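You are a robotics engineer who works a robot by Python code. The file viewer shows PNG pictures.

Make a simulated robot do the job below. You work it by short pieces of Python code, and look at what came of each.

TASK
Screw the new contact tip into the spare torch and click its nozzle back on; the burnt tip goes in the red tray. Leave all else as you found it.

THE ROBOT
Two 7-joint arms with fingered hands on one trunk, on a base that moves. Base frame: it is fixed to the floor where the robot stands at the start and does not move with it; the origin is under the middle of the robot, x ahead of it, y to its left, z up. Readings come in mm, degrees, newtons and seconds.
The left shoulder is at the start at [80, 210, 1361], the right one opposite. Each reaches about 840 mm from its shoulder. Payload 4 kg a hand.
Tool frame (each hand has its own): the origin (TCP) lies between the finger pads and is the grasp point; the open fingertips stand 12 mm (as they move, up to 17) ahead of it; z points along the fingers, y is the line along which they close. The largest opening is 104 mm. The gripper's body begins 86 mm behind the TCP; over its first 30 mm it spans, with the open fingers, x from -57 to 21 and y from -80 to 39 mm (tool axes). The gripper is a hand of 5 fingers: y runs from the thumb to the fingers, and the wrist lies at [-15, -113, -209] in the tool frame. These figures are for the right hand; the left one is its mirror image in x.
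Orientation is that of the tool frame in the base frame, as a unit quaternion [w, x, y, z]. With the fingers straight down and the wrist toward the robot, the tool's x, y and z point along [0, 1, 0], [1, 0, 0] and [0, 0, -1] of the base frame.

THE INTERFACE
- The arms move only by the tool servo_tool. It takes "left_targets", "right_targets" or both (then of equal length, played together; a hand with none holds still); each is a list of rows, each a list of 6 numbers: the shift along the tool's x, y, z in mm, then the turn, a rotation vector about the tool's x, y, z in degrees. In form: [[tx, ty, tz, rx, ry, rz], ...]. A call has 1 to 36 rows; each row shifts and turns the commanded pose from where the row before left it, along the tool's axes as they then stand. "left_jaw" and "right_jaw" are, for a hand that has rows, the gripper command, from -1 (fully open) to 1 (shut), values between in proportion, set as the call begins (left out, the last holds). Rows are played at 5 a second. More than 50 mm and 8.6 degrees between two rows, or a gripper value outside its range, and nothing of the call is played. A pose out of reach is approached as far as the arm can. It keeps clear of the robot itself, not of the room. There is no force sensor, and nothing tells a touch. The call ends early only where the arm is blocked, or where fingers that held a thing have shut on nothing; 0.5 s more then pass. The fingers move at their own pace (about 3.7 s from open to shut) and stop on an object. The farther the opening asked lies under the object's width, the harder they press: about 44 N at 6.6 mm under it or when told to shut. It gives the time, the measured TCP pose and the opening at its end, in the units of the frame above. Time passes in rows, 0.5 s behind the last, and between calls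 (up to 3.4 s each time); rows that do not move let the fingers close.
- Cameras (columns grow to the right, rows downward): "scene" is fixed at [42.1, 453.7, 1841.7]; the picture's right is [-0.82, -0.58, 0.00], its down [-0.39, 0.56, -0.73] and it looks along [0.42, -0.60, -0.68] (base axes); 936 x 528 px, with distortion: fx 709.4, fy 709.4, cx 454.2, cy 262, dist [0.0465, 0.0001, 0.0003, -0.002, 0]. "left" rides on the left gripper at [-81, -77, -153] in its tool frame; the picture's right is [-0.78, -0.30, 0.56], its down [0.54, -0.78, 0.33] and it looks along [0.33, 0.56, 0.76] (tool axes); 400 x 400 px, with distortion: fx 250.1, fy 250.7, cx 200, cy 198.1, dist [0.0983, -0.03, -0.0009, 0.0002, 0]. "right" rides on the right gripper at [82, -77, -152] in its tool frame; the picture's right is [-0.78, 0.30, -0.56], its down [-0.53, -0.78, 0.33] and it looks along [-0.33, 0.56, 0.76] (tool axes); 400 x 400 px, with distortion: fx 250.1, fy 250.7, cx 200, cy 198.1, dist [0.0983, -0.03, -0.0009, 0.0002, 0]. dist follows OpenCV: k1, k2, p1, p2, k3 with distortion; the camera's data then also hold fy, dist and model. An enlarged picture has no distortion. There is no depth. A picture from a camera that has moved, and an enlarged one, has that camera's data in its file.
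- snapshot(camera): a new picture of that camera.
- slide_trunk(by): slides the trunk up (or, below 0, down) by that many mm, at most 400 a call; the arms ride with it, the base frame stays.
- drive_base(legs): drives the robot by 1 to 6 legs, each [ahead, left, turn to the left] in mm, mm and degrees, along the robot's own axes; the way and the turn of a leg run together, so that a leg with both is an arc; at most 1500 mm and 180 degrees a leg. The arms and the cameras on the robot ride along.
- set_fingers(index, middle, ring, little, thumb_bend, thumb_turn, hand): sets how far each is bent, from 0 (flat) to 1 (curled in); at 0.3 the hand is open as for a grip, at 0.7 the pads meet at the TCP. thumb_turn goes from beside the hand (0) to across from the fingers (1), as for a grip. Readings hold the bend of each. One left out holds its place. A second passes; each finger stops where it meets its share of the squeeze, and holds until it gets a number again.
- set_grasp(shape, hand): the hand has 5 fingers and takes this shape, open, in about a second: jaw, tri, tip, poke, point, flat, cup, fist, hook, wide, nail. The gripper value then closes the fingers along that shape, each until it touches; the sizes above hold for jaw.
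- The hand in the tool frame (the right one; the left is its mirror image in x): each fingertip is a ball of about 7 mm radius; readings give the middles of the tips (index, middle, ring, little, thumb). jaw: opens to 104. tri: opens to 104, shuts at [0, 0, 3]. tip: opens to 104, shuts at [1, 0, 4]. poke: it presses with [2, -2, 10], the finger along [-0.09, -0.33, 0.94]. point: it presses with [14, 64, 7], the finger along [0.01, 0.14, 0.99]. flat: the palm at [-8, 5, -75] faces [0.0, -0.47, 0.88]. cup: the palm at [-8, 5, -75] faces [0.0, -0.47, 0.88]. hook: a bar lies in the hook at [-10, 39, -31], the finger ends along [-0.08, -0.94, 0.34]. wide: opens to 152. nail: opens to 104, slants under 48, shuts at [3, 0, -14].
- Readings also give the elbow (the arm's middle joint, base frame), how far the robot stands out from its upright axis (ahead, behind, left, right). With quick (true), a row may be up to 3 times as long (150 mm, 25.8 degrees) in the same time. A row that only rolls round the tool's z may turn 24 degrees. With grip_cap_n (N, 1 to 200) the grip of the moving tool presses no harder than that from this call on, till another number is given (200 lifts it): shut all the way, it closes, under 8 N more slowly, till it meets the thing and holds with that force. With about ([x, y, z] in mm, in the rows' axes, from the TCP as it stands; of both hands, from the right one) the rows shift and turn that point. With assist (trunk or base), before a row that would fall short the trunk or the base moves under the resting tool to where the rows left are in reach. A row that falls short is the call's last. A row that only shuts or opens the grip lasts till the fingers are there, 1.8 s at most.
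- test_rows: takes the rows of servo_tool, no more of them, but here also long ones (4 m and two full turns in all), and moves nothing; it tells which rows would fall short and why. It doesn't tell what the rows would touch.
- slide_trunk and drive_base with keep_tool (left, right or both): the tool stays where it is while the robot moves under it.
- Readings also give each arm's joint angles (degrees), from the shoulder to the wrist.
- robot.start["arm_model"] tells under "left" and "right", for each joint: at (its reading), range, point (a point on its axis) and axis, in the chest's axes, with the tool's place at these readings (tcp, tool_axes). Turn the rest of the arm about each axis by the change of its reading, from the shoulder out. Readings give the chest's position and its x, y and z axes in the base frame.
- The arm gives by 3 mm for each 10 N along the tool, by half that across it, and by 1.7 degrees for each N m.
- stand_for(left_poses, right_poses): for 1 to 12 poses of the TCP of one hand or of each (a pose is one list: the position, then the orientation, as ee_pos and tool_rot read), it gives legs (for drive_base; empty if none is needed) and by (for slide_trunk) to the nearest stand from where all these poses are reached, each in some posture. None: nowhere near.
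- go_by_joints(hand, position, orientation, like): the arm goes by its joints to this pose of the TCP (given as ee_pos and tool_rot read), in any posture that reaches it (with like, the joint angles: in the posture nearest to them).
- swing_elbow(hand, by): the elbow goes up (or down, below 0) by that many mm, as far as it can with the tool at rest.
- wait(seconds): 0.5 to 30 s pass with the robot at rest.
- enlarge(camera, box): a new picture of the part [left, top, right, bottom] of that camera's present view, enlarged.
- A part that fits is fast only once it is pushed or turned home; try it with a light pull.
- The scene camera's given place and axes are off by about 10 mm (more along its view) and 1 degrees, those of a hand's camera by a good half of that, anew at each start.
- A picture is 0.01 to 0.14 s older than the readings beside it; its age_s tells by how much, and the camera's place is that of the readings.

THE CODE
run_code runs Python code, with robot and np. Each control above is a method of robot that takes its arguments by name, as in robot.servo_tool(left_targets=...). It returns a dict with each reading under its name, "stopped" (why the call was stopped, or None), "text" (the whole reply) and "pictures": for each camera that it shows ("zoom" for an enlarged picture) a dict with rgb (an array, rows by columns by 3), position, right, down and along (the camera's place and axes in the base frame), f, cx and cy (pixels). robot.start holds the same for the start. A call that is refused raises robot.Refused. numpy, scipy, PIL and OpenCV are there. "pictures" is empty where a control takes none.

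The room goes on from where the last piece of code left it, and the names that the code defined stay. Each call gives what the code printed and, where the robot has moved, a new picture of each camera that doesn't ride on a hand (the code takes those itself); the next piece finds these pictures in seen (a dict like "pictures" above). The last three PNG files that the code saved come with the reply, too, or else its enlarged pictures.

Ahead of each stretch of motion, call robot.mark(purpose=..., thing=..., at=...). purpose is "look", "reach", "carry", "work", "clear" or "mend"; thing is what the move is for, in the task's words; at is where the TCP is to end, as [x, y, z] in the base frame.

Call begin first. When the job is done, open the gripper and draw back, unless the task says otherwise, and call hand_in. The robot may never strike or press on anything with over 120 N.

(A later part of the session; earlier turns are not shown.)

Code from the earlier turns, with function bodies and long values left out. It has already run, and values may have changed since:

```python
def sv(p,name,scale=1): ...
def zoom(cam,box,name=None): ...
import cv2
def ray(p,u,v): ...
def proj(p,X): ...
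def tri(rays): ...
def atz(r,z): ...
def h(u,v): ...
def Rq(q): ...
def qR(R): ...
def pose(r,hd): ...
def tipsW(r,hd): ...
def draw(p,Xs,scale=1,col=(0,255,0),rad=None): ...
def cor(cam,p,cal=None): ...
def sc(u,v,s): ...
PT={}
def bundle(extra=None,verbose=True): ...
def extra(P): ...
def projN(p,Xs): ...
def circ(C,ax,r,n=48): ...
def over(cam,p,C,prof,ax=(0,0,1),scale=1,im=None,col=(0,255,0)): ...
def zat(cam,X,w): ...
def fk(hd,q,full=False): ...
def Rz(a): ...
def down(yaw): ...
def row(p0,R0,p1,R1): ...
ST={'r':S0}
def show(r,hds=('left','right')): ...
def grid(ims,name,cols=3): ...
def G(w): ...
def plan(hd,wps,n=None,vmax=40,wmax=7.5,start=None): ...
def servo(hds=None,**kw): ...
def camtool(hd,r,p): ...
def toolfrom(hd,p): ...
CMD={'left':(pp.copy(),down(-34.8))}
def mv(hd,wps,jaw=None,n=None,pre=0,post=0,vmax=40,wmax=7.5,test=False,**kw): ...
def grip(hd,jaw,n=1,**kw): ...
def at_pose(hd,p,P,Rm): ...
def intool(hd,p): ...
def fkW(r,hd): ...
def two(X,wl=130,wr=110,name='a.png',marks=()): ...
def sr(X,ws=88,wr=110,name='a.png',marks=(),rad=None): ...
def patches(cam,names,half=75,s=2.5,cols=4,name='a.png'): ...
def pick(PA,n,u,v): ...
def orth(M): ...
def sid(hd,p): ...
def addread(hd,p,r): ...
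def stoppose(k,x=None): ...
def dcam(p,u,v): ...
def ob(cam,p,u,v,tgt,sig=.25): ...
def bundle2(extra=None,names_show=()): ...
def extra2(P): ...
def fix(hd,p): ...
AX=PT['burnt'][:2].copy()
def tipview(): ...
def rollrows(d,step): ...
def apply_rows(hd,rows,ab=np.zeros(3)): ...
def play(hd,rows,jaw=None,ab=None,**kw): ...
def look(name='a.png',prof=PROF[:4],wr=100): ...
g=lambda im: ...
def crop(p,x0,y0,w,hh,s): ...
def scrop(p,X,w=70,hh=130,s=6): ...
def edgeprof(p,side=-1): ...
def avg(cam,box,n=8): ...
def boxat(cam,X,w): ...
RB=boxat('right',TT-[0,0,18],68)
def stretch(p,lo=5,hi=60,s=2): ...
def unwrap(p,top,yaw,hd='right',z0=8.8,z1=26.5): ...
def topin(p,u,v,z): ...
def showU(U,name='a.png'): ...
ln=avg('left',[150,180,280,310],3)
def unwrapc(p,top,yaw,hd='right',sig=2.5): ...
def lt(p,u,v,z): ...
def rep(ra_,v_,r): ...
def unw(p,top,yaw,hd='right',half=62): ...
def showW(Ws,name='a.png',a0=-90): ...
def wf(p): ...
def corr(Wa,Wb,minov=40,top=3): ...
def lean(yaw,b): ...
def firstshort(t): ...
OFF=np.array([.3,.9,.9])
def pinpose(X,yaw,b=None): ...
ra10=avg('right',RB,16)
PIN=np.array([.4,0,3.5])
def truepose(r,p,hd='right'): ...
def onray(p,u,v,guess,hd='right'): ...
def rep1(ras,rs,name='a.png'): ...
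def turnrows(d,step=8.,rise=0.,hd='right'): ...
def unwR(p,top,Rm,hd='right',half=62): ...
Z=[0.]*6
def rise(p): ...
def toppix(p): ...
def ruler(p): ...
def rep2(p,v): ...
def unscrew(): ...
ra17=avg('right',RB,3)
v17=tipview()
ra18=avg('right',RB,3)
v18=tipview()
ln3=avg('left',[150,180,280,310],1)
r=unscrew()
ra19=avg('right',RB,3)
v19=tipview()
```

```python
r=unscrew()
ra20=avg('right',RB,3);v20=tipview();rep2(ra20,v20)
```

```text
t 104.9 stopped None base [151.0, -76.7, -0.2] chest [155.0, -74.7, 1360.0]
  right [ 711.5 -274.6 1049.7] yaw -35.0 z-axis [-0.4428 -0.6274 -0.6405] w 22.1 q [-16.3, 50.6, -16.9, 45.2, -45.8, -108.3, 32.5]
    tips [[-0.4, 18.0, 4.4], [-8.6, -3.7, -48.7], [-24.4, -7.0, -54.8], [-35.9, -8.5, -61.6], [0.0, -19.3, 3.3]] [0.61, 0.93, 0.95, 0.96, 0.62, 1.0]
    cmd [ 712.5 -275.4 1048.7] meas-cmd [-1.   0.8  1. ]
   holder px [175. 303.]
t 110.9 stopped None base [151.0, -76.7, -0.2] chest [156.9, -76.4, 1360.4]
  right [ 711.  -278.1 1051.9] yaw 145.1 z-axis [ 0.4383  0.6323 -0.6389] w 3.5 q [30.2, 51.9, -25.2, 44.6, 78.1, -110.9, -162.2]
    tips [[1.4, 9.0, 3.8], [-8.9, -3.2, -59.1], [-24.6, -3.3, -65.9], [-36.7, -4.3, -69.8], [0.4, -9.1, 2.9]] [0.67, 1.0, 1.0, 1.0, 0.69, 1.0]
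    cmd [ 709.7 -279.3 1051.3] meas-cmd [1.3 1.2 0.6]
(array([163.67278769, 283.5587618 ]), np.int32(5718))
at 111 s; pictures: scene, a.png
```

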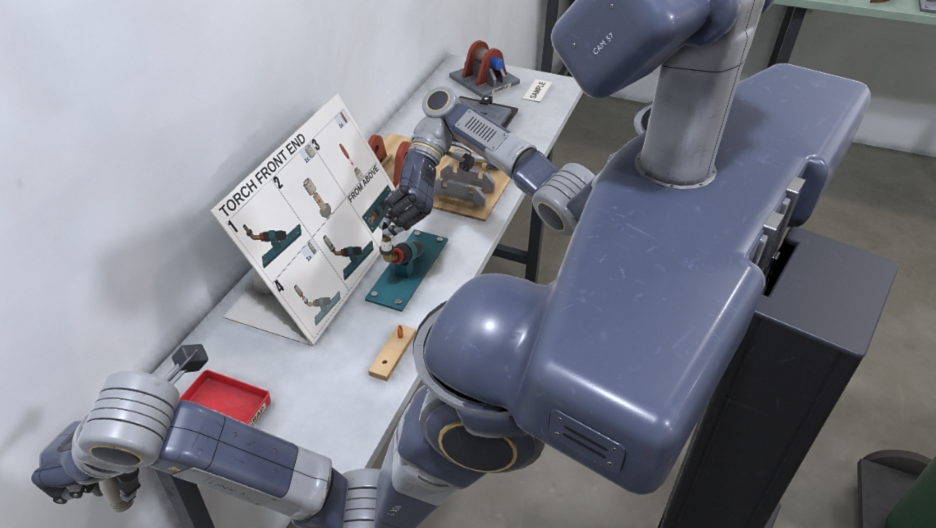

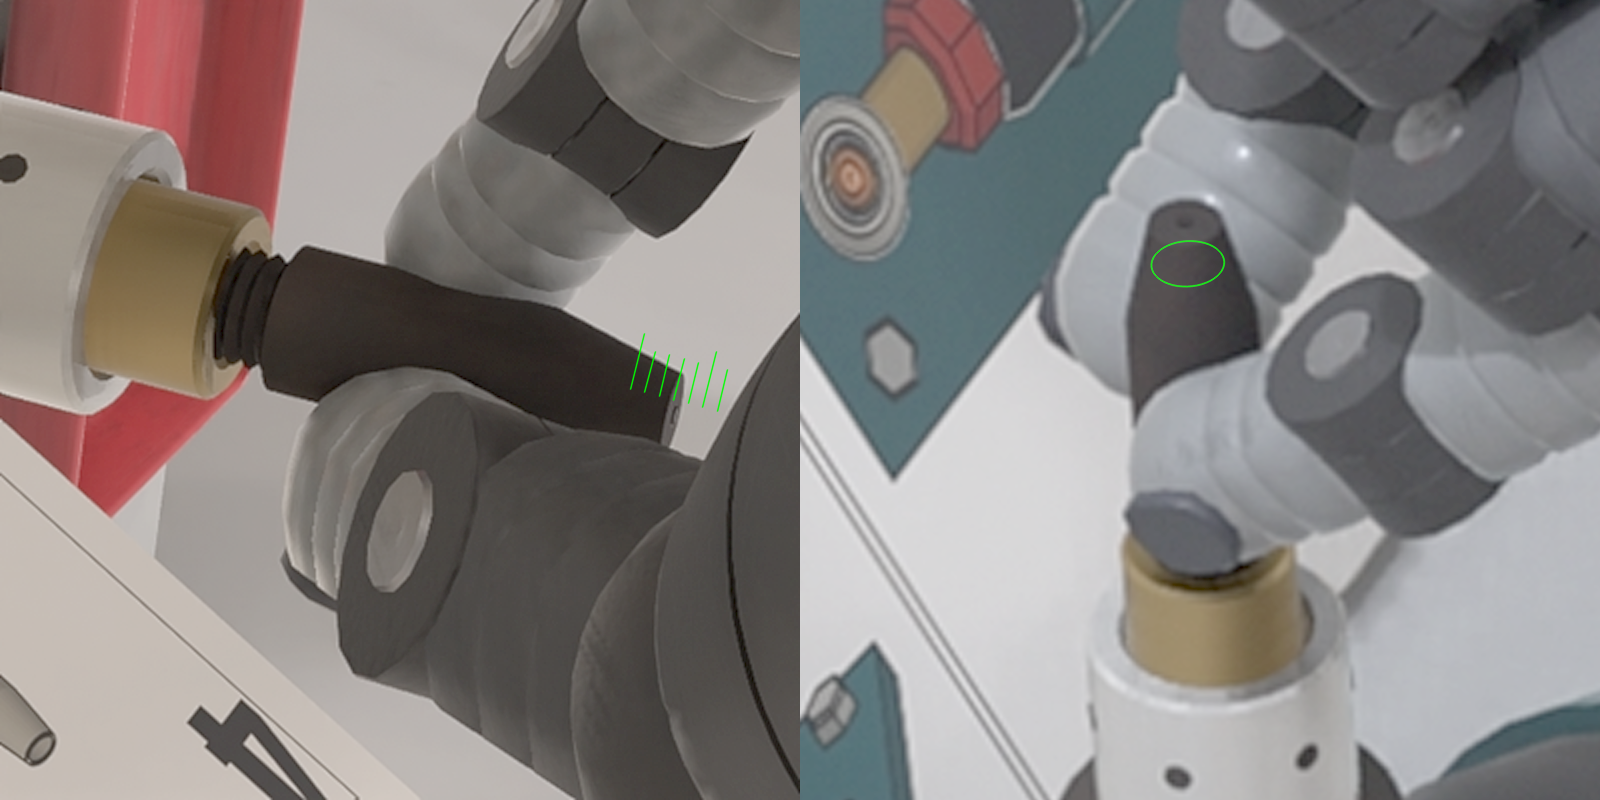

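```python
def lift(hd,d,n):
    v=CMD[hd][1].T@np.array(d,float)/n;return [list(v)+[0,0,0]]*n
r=play('right',lift('right',[0,0,2.5],2))
ra21=avg('right',RB,3);v21=tipview();rep2(ra21,v21)
```

```text
t 111.4 stopped None base [151.0, -76.7, -0.2] chest [156.9, -76.3, 1360.5]
  right [ 711.  -278.1 1052.2] yaw 145.5 z-axis [ 0.4296  0.6311 -0.6459] w 3.5 q [29.8, 52.6, -25.4, 43.6, 78.0, -111.4, -162.3]
    tips [[1.4, 9.0, 3.8], [-8.9, -3.2, -59.1], [-24.6, -3.3, -65.9], [-36.7, -4.3, -69.8], [0.4, -9.1, 2.9]] [0.67, 1.0, 1.0, 1.0, 0.69, 1.0]
    cmd [ 709.7 -279.3 1053.8] meas-cmd [ 1.3  1.2 -1.6]
(array([161.81592968, 285.33644113]), np.int32(5631))
at 111 s; pictures: scene, a.png
```

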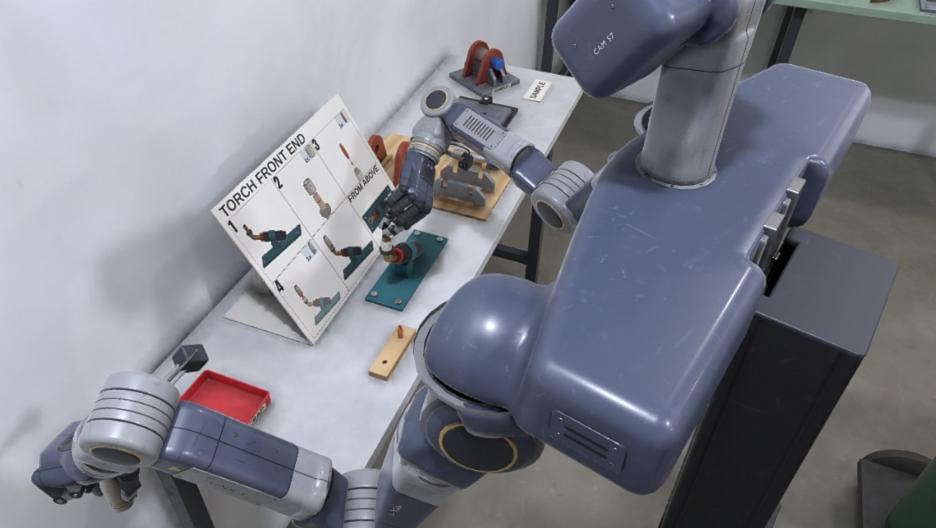

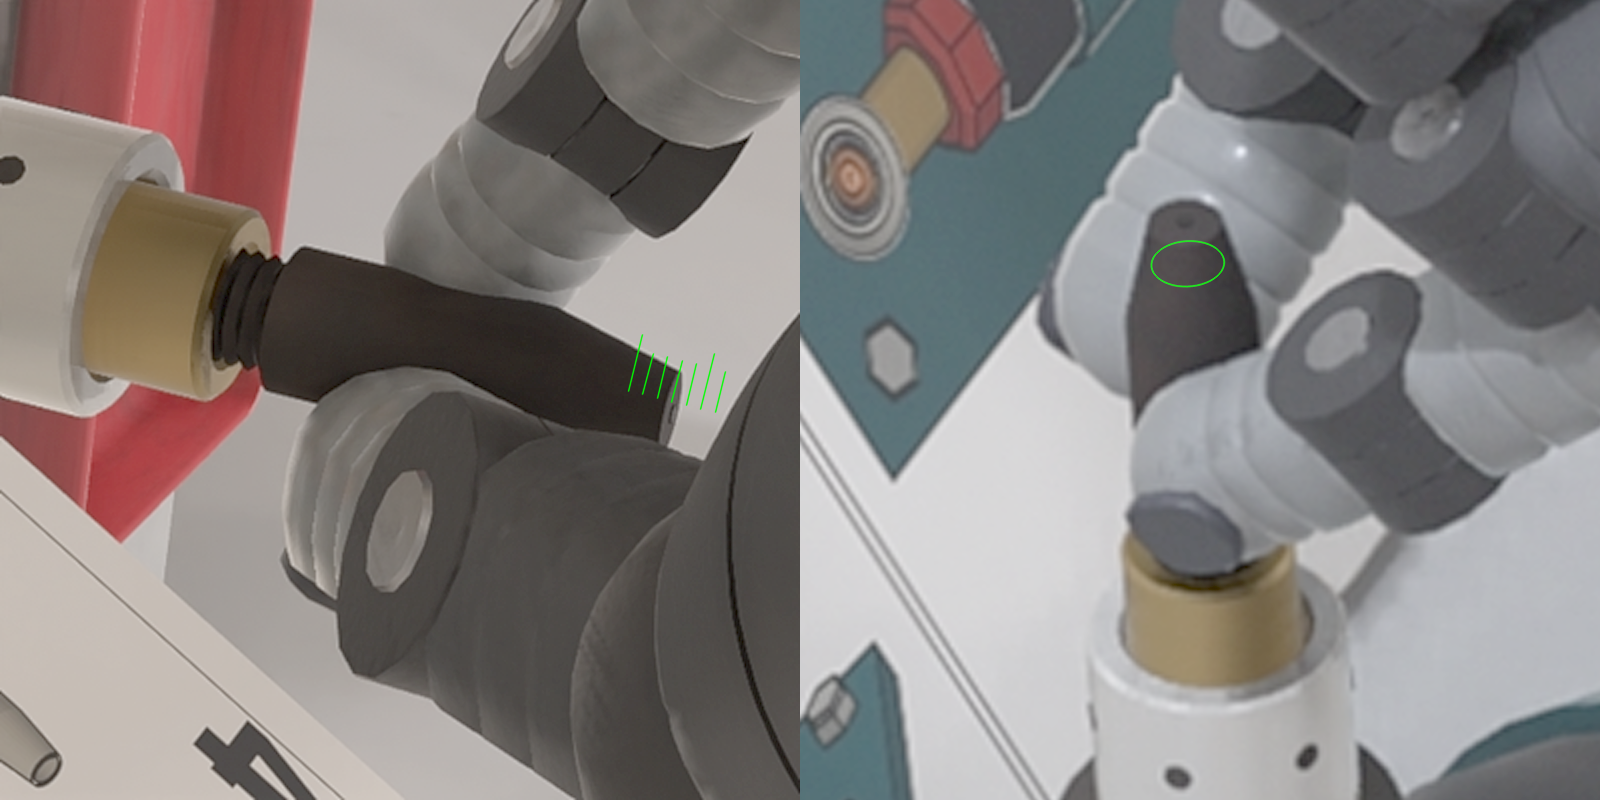

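```python
def unscrew(dn=-1.9,up=2.6):
    r=play('right',[Z]+turnrows(-180,13,dn),jaw=G(22),ab=PIN,quick=True)
    p=avg('right',RB,1);c,_=rise(p);print('   holder px',c.round(0));ST['open']=p
    if r['stopped'] or abs((c-rise(ra10)[0])@np.array([-.245,.97]))>35: print('off centre');return r
    return play('right',[Z]+turnrows(180,8.3,up),jaw=1,ab=PIN)
r=unscrew(-4.6,2.8)
ra22=avg('right',RB,3);v22=tipview();rep2(ra22,v22)
```

```text
t 116.1 stopped None base [151.0, -76.7, -0.2] chest [154.8, -75.4, 1360.2]
  right [ 711.6 -275.  1050.9] yaw -34.6 z-axis [-0.4379 -0.6343 -0.6371] w 22.2 q [-15.5, 50.3, -19.2, 45.7, -44.4, -108.8, 32.9]
    tips [[0.4, 18.0, 4.1], [-9.1, -4.1, -46.3], [-25.1, -7.6, -56.0], [-36.3, -8.8, -62.4], [-0.3, -19.4, 3.1]] [0.61, 0.93, 0.95, 0.96, 0.62, 1.0]
    cmd [ 712.5 -275.4 1049.2] meas-cmd [-0.9  0.4  1.7]
   holder px [175. 284.]
t 122.3 stopped None base [151.0, -76.7, -0.2] chest [156.8, -77.0, 1360.8]
  right [ 711.5 -277.2 1052.1] yaw 145.4 z-axis [ 0.4357  0.6318 -0.6411] w 4.6 q [30.5, 52.3, -26.6, 44.4, 79.1, -110.6, -162.3]
    tips [[1.2, 9.1, 4.1], [-9.6, -1.9, -59.5], [-25.3, -5.4, -65.4], [-37.5, -5.4, -70.6], [0.8, -9.0, 3.1]] [0.68, 1.0, 1.0, 1.0, 0.69, 1.0]
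    cmd [ 709.7 -279.3 1052. ] meas-cmd [1.8 2.1 0.1]
(array([160.46585191, 275.74802301]), np.int32(5564))
at 122 s; pictures: scene, a.png
```

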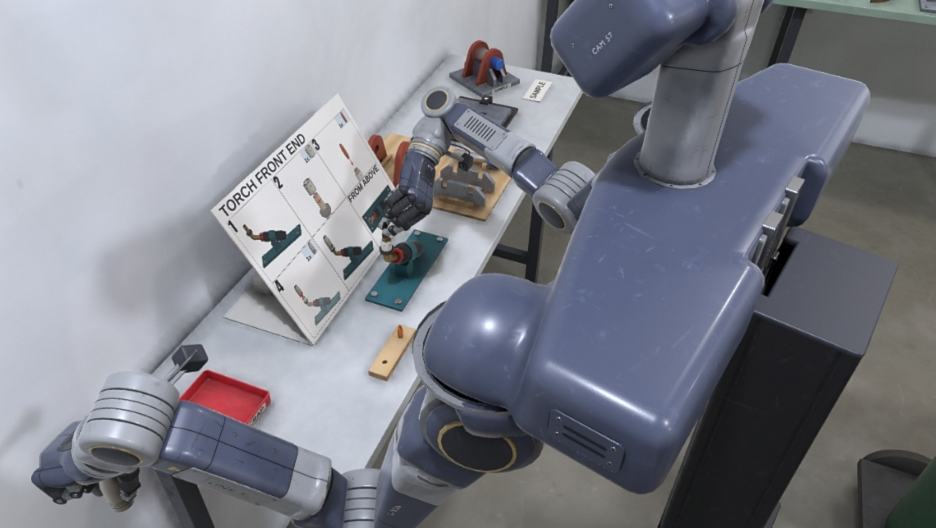

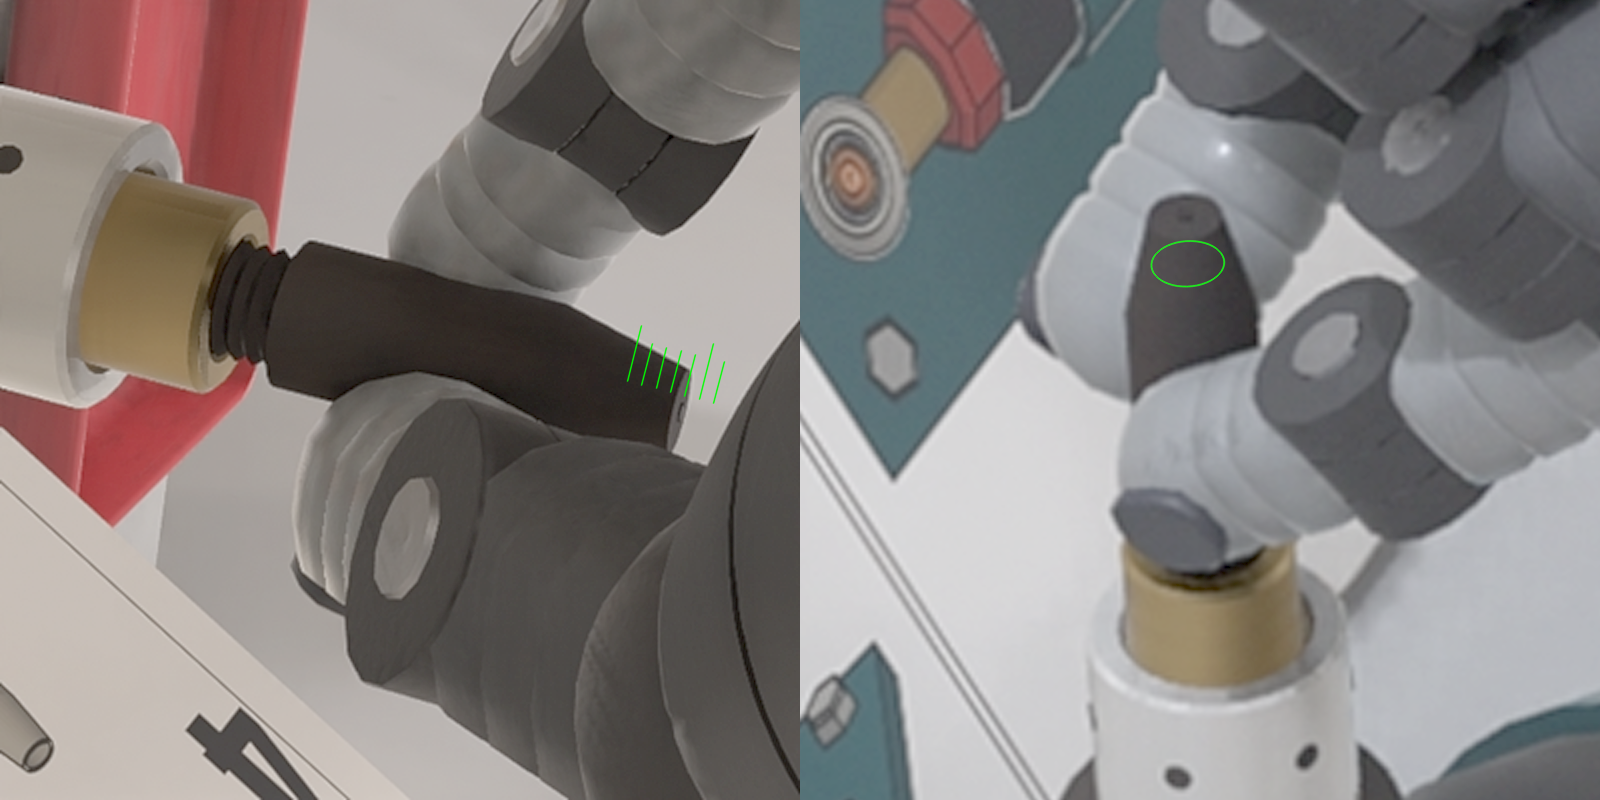

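```python
r=unscrew(-2.3,4.5)
ra23=avg('right',RB,3);v23=tipview();rep2(ra23,v23)
```

```text
t 126.8 stopped None base [151.0, -76.7, -0.2] chest [155.2, -75.5, 1360.3]
  right [ 713.7 -273.8 1050.4] yaw -34.7 z-axis [-0.4402 -0.6333 -0.6365] w 21.1 q [-15.3, 50.7, -19.6, 45.5, -44.0, -108.9, 33.0]
    tips [[-0.2, 17.7, 4.5], [-8.5, -3.4, -47.5], [-24.6, -7.0, -54.9], [-36.1, -8.7, -62.0], [0.5, -19.6, 2.8]] [0.61, 0.93, 0.95, 0.96, 0.62, 1.0]
    cmd [ 712.5 -275.4 1049.7] meas-cmd [1.2 1.6 0.7]
   holder px [167. 298.]
t 132.9 stopped None base [151.0, -76.7, -0.2] chest [157.4, -75.4, 1361.4]
  right [ 709.7 -277.2 1052.2] yaw 145.5 z-axis [ 0.4311  0.6303 -0.6456] w 3.6 q [30.8, 52.5, -27.3, 44.5, 79.5, -110.6, -161.9]
    tips [[0.4, 9.4, 3.2], [-7.7, -2.5, -57.3], [-25.1, -3.9, -66.2], [-37.2, -6.2, -69.6], [1.2, -9.3, 1.8]] [0.67, 1.0, 1.0, 1.0, 0.68, 1.0]
    cmd [ 709.7 -279.3 1054.2] meas-cmd [-0.   2.1 -2. ]
(array([151.69887392, 284.49597828]), np.int32(4973))
at 133 s; pictures: scene, a.png
```

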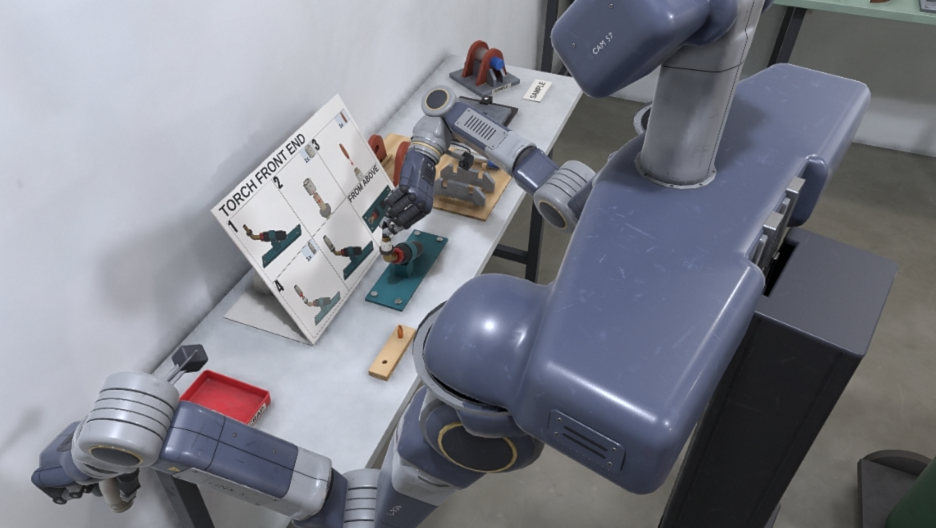

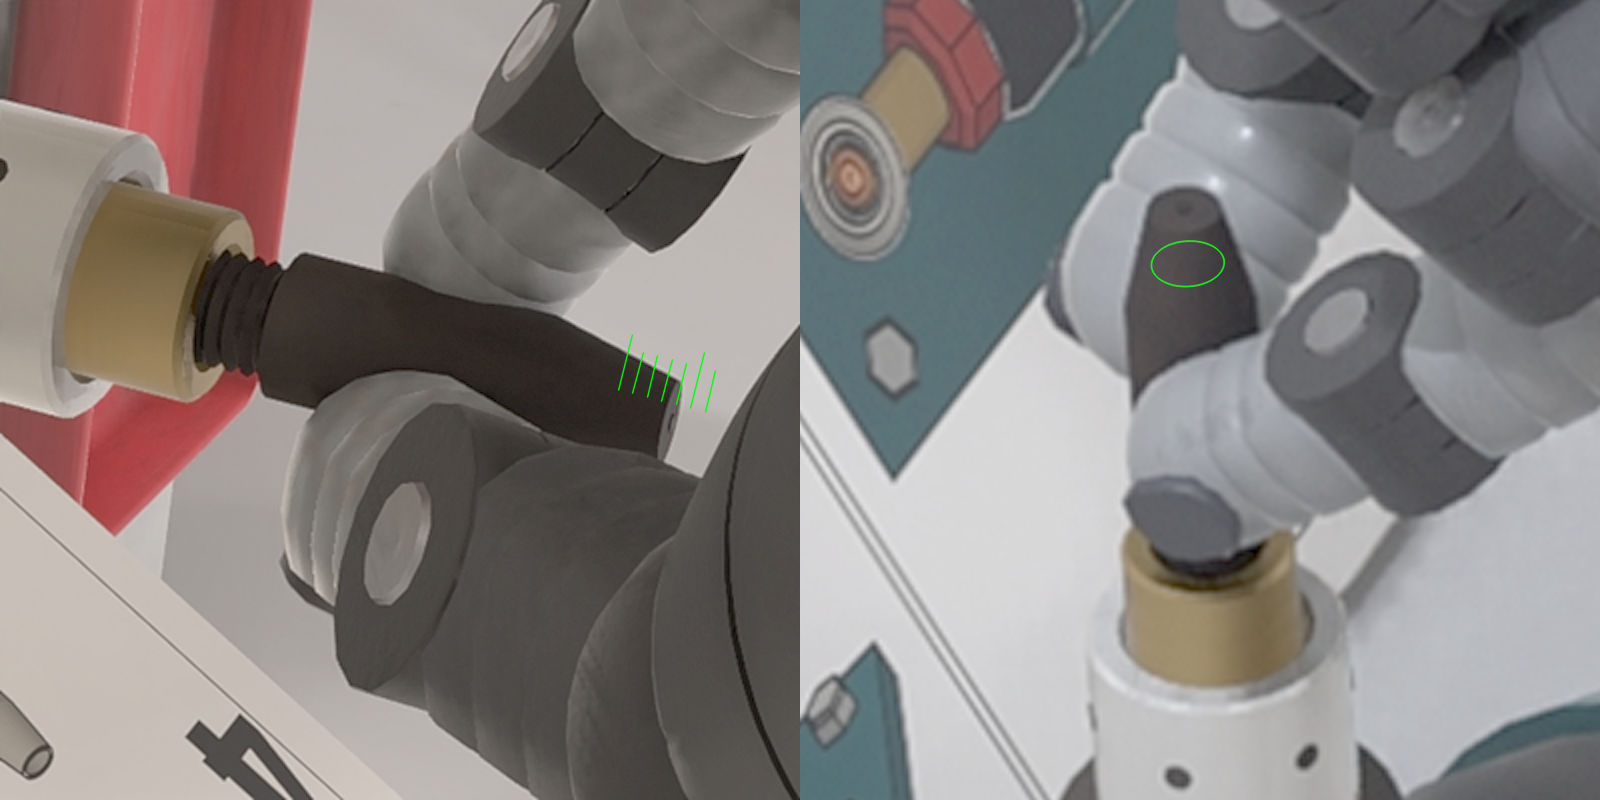

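```python
def rise(p):
    im=p['f32'];gold=(im[...,0]-im[...,2])/(im.sum(2)+10)
    m=((gold>.16)&(im[...,1]>.58*im[...,0])).astype(np.uint8);m[:,200:]=0
    n,lab,st,cen=cv2.connectedComponentsWithStats(cv2.morphologyEx(m,cv2.MORPH_OPEN,np.ones((5,5))))
    i=1+np.argmax(st[1:,4]);return cen[i]*2+.5,st[i,4]
r=unscrew(-4.,4.5)
ra24=avg('right',RB,3);v24=tipview();rep2(ra24,v24)
```

```text
t 137.5 stopped None base [151.0, -76.7, -0.2] chest [154.6, -74.9, 1360.8]
  right [ 711.6 -274.8 1052.2] yaw -34.8 z-axis [-0.4375 -0.6296 -0.642 ] w 24.2 q [-15.0, 50.6, -20.1, 46.1, -43.5, -109.0, 32.9]
    tips [[-0.5, 18.5, 4.6], [-9.1, -4.6, -47.7], [-25.0, -6.9, -55.2], [-36.5, -7.9, -61.8], [0.9, -18.4, 2.6]] [0.61, 0.93, 0.95, 0.96, 0.61, 1.0]
    cmd [ 712.5 -275.4 1050.2] meas-cmd [-0.9  0.6  2. ]
   holder px [145. 293.]
t 144.5 stopped None base [151.0, -76.8, -0.2] chest [154.7, -76.2, 1359.7]
  right [ 712.  -279.3 1058.9] yaw 145.6 z-axis [ 0.429   0.6336 -0.6438] w 6.1 q [30.9, 53.5, -28.0, 43.7, 80.6, -110.9, -161.8]
    tips [[1.2, 8.1, 4.0], [-8.7, -3.4, -58.7], [-24.9, -4.1, -65.9], [-36.6, -5.7, -70.2], [1.4, -10.2, 1.8]] [0.69, 1.0, 1.0, 1.0, 0.66, 1.0]
    cmd [ 709.7 -279.3 1054.7] meas-cmd [2.3 0.  4.2]
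(array([ 88.6155898 , 260.96739775]), np.int32(6748))
at 144 s; pictures: scene, a.png
```

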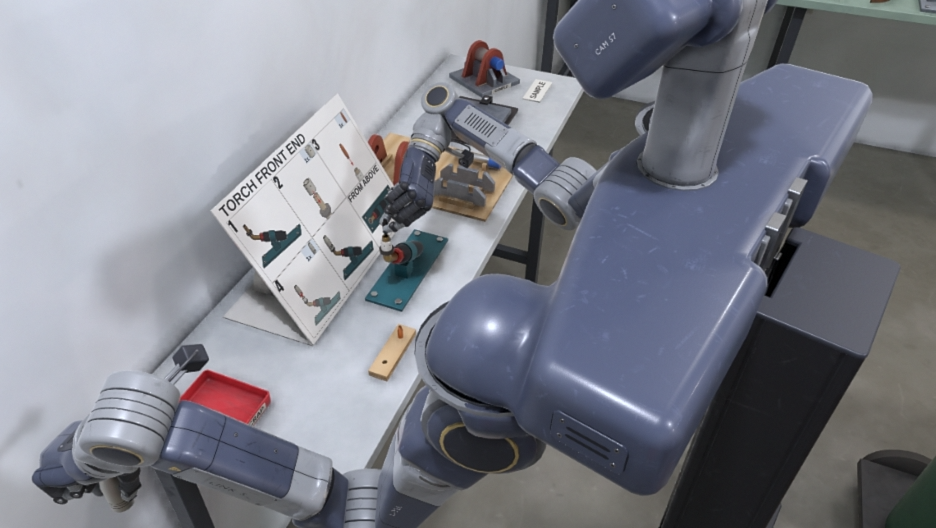

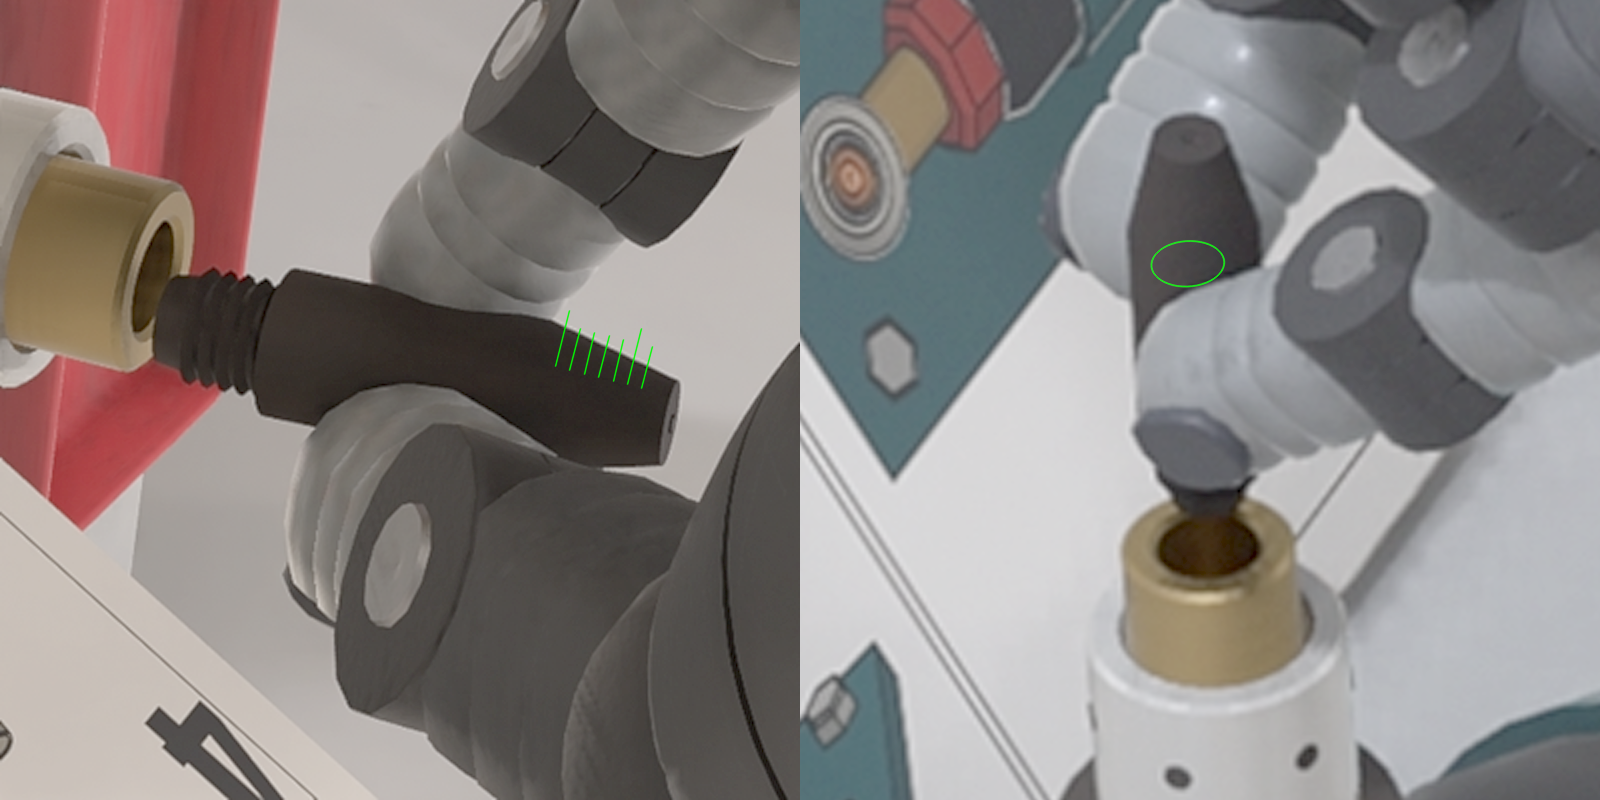

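```python
print(r['text'][:300])
TRAY=np.mean([PT['tr%d'%i] for i in(1,2,3,4)],0);print(TRAY)
Pt,Rt=truepose(r,ra24);CMD['right']=(Pt-OFF,lean(145.3,-50))
robot.mark(purpose='carry',thing='burnt tip',at=[760,90,908])
wp=[pinpose([*AX,1082],141),pinpose([712,-110,1050],112),pinpose([757,80,950],88),pinpose([760,90,907],88)]
mv('right',wp,test=True)
r=mv('right',wp,vmax=30)
ra=zoom('right',[90,150,290,350]);sv_=zat('scene',TRAY,100)
grid([g(draw(ra,[],2)),g(draw(sv_,[],1.5))[:,300:1100]],'a.png');print(toolfrom('right',ra)[0])
```

```text
time: 144.5
left_ee_pos: [612.4, 319.4, 1110.7]
left_tool_rot: [0.0, 0.632, 0.775, 0.0]
left_width: 16.4
left_shape: tri
left_bend: [0.64, 0.64, 1.0, 1.0, 0.61, 1.0]
left_fingertips: [[-9.4, 14.5, 4.6], [8.6, 14.5, 4.1], [24.9, -4.5, -66.1], [37.5, -6.4, -69.6], [0.1, -18.0, 2.5]]
left_joint angles:
[763.45620783  92.60812946 903.13782082]
15 every row is in reach
right fingertips at the last pose, as now bent (base frame): [[757.0, 99.0, 904.0], [715.0, 89.0, 953.0], [720.0, 88.0, 970.0], [725.0, 86.0, 982.0], [755.0, 81.0, 906.0]]
t 149.3 stopped None base [151.0, -76.8, -0.2] chest [154.4, -75.5, 1361.4]
  right [755.8  90.8 906.9] yaw 88.6 z-axis [ 0.7635 -0.0201 -0.6455] w 6.0 q [-24.1, 37.4, -29.3, 41.2, 16.8, -16.6, -62.0]
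    tips [[1.2, 8.1, 4.0], [-8.7, -3.4, -58.7], [-24.9, -4.1, -65.9], [-36.6, -5.7, -70.2], [1.9, -10.8, 2.0]] [0.69, 1.0, 1.0, 1.0, 0.66, 1.0]
    cmd [757.3  89.2 908.7] meas-cmd [-1.5  1.6 -1.8]
[753.93277381  89.6884992  907.58409745]
at 149 s; pictures: scene, a.png
```

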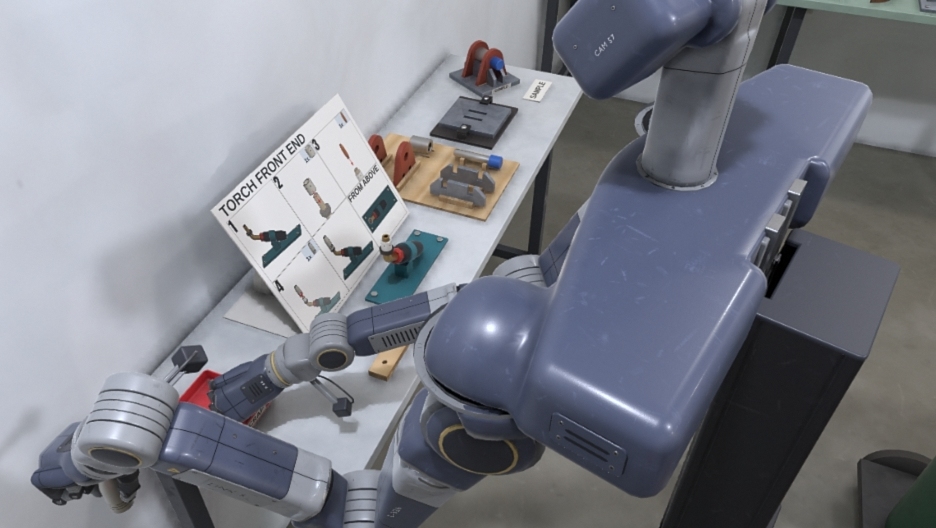

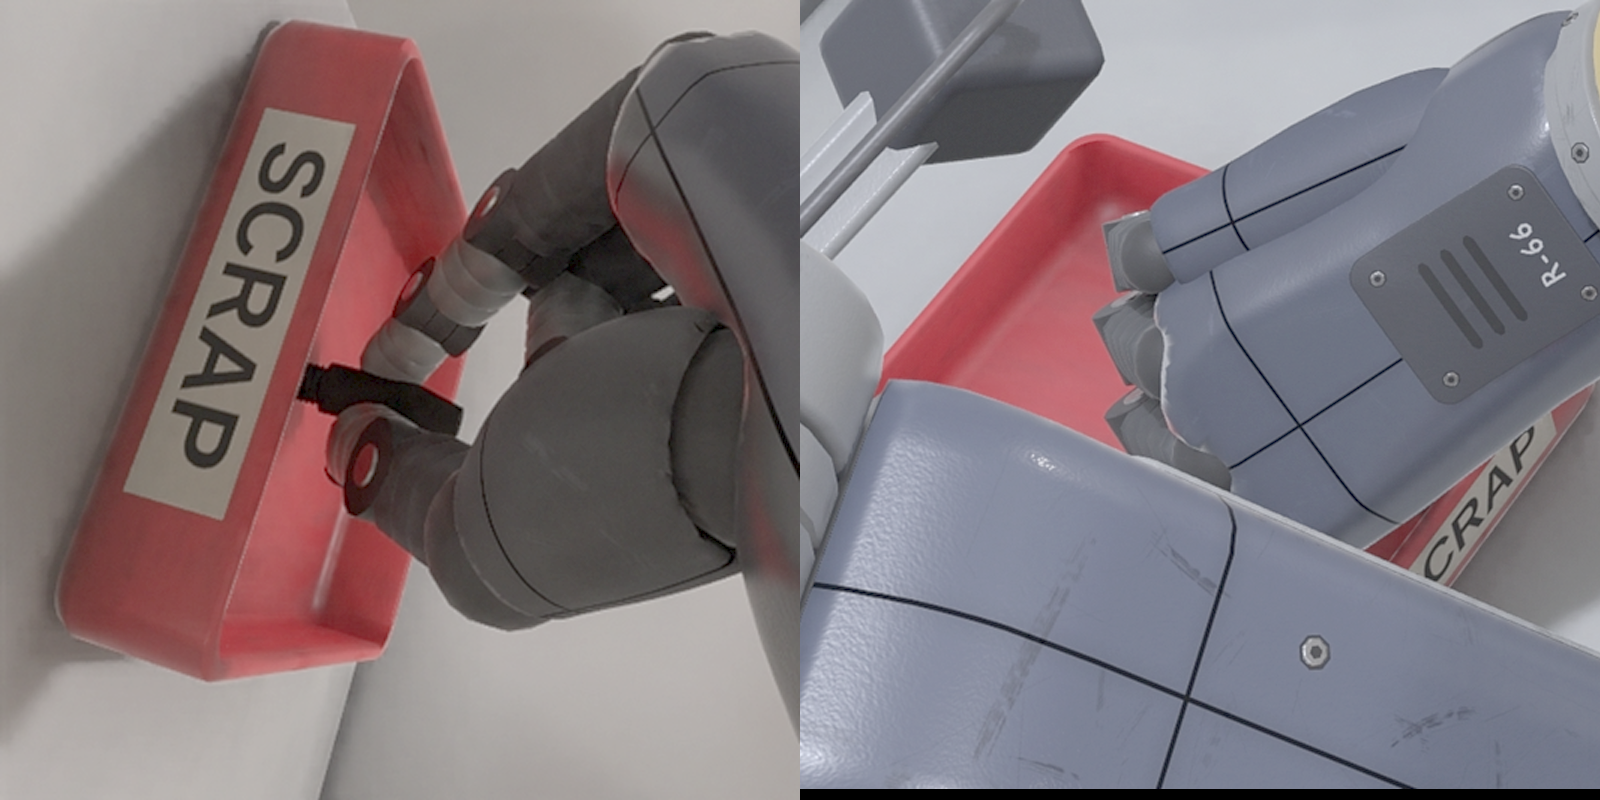

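```python
robot.mark(purpose='clear',thing='burnt tip',at=[750,80,950])
r=grip('right',G(26),1)
NT=PT['tiptop'].copy()
CMD['right']=(CMD['right'][0]+[-1.5,0,-1.2],CMD['right'][1])
robot.mark(purpose='reach',thing='new contact tip',at=[619,-197,908])
wp=[pinpose([752,82,945],89),pinpose([665,-80,965],101),pinpose([NT[0],NT[1],934],110)]
mv('right',wp,test=True)
r=mv('right',wp,vmax=34)
ra25=avg('right',[125,200,225,300],3);sv25=zat('scene',NT,88)
grid([g(draw(cor('right',ra25),[NT],2)),g(draw(cor('scene',sv25),[NT]+tipsW(r,'right'),4,rad=7))[600:1400,1472:2272]],'a.png');print(toolfrom('right',ra25)[0])
st=zat('scene',TRAY,100);sv(st,'b.png')
```

```text
t 150.8 stopped None base [151.0, -76.8, -0.2] chest [154.3, -75.6, 1361.4]
  right [755.8  90.8 907.1] yaw 88.7 z-axis [ 0.7636 -0.0175 -0.6455] w 29.9 q [-24.1, 37.4, -29.3, 41.2, 16.7, -16.6, -62.0]
    tips [[-0.1, 21.1, 4.0], [-9.2, -3.8, -47.8], [-25.2, -5.7, -56.5], [-37.1, -8.1, -62.4], [-0.1, -21.1, 2.1]] [0.59, 0.93, 0.96, 0.97, 0.58, 1.0]
    meas-cmd [-1.5  1.6 -1.6]
12 every row is in reach
right fingertips at the last pose, as now bent (base frame): [[615.0, -176.0, 934.0], [592.0, -212.0, 975.0], [596.0, -212.0, 993.0], [600.0, -213.0, 1005.0], [628.0, -216.0, 936.0]]
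t 154.2 stopped None base [151.0, -76.7, -0.2] chest [153.7, -76.1, 1360.5]
  right [ 619.3 -198.3  936.5] yaw 110.2 z-axis [ 0.7197  0.2663 -0.6411] w 29.9 q [34.2, 2.3, -21.2, 88.4, 59.5, -79.8, -146.4]
    tips [[-0.1, 21.1, 4.0], [-9.4, -3.6, -46.8], [-25.4, -7.4, -55.4], [-37.1, -8.1, -62.4], [-0.1, -21.1, 2.1]] [0.59, 0.93, 0.95, 0.96, 0.58, 1.0]
    cmd [ 618.8 -198.3  935.7] meas-cmd [ 0.5 -0.   0.8]
[ 617.98574245 -199.0976249   937.04384911]
at 154 s; pictures: scene, a.png, b.png
```

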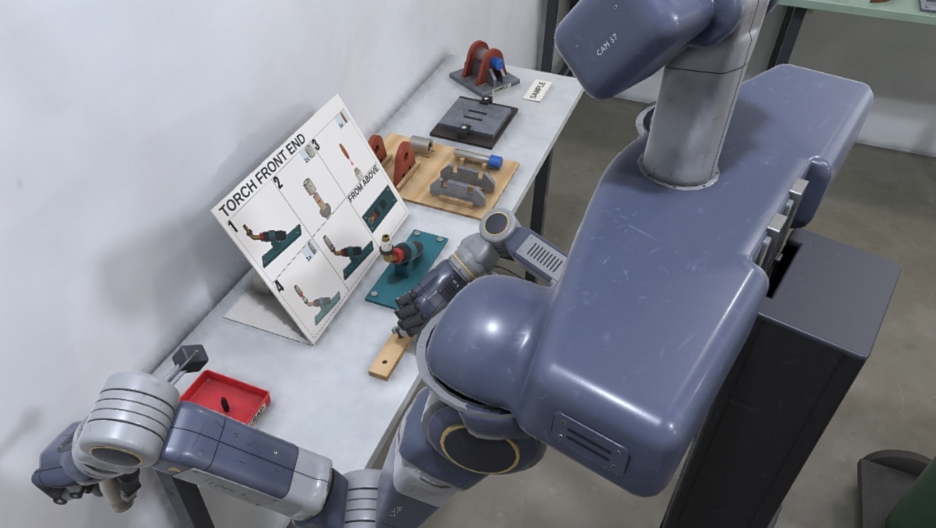

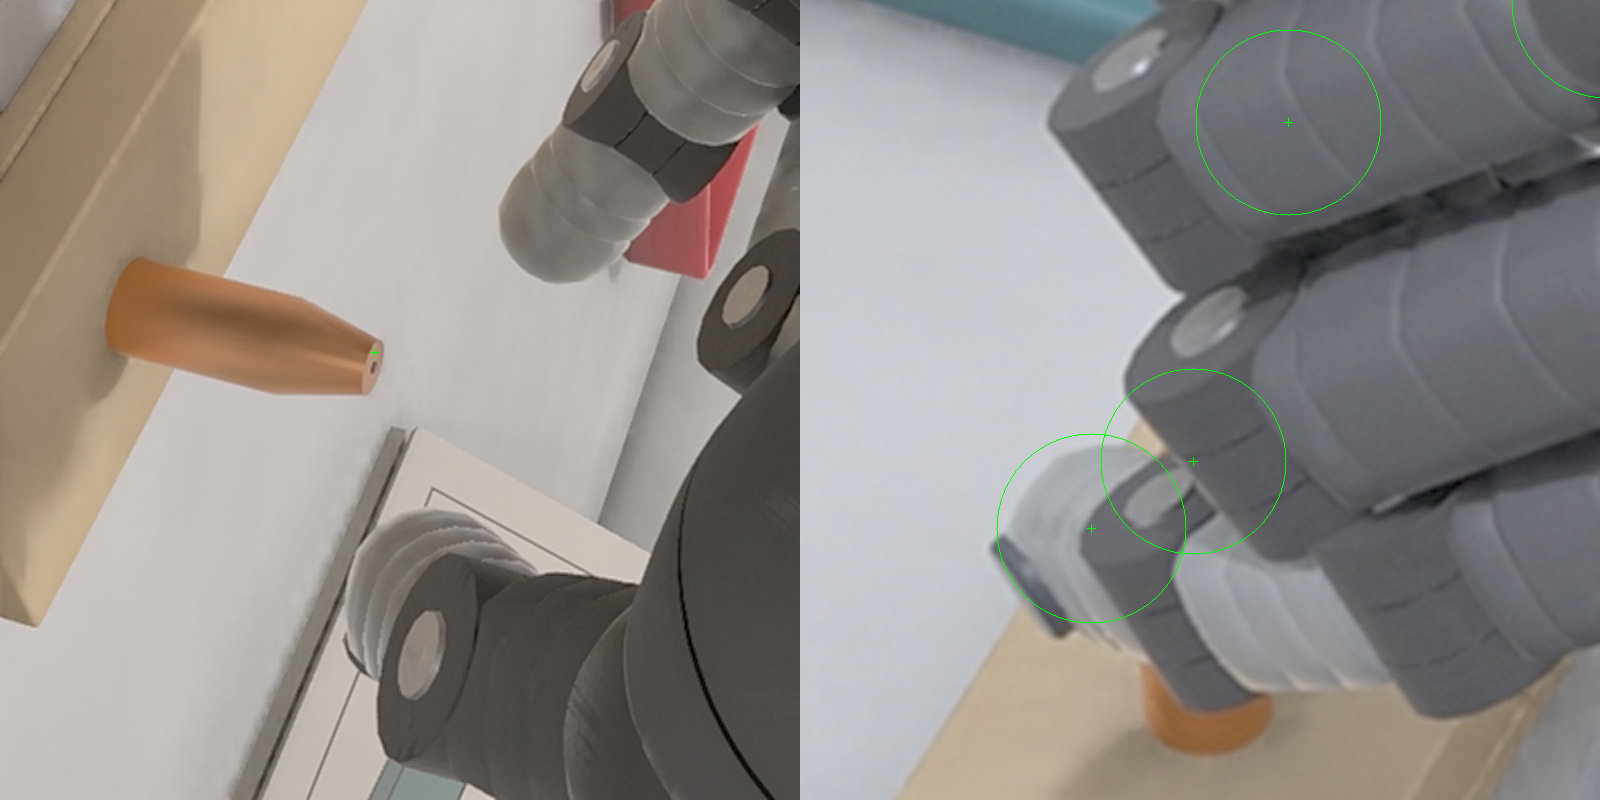

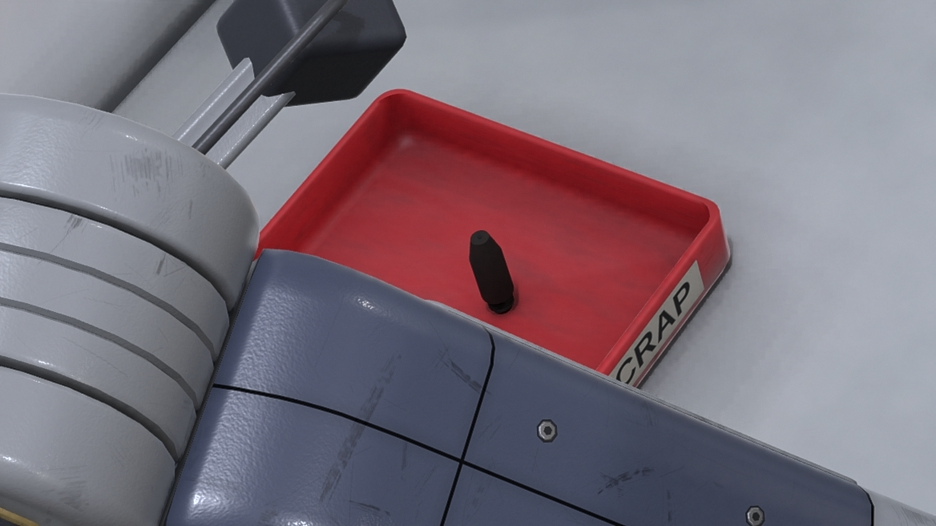

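```python
Pt,Rt=truepose(r,ra25);Pt=(2*Pt+CMD['right'][0]+OFF)/3
gs=Rt.T@(NT-Pt);t25=onray(ra25,373,368,gs)
d=Rt@(t25-PIN);print('top-pinch world',d.round(2),'yaw frame',(down(110).T@d).round(2))
mvv=d-[0,0,14.5]+[.3,.2,0]
r=mv('right',[(CMD['right'][0]+mvv,CMD['right'][1])],jaw=G(18),n=4)
ra26=avg('right',RB,3);sv26=zat('scene',NT,88)
grid([g(draw(intool('right',ra26),[PIN],2)),g(draw(cor('scene',sv26),[NT],4))[600:1400,1472:2272]],'a.png');print(toolfrom('right',ra26)[0])
```

```text
top-pinch world [  1.35  -0.15 -13.26] yaw frame [-1.22 -0.6  13.26]
t 155.4 stopped None base [151.0, -76.7, -0.2] chest [153.8, -76.0, 1360.5]
  right [ 620.7 -196.6  909.2] yaw 110.1 z-axis [ 0.7185  0.2651 -0.643 ] w 15.8 q [33.8, 2.6, -21.1, 82.8, 60.5, -76.9, -151.0]
    tips [[-0.6, 14.5, 3.8], [-9.4, -2.8, -46.6], [-25.1, -6.9, -55.8], [-37.1, -8.1, -62.4], [-0.6, -15.8, 2.3]] [0.63, 0.93, 0.95, 0.96, 0.64, 1.0]
    cmd [ 620.4 -198.2  907.9] meas-cmd [0.3 1.6 1.3]
[ 618.6266916  -199.43089626  909.77859634]
at 155 s; pictures: scene, a.png
```

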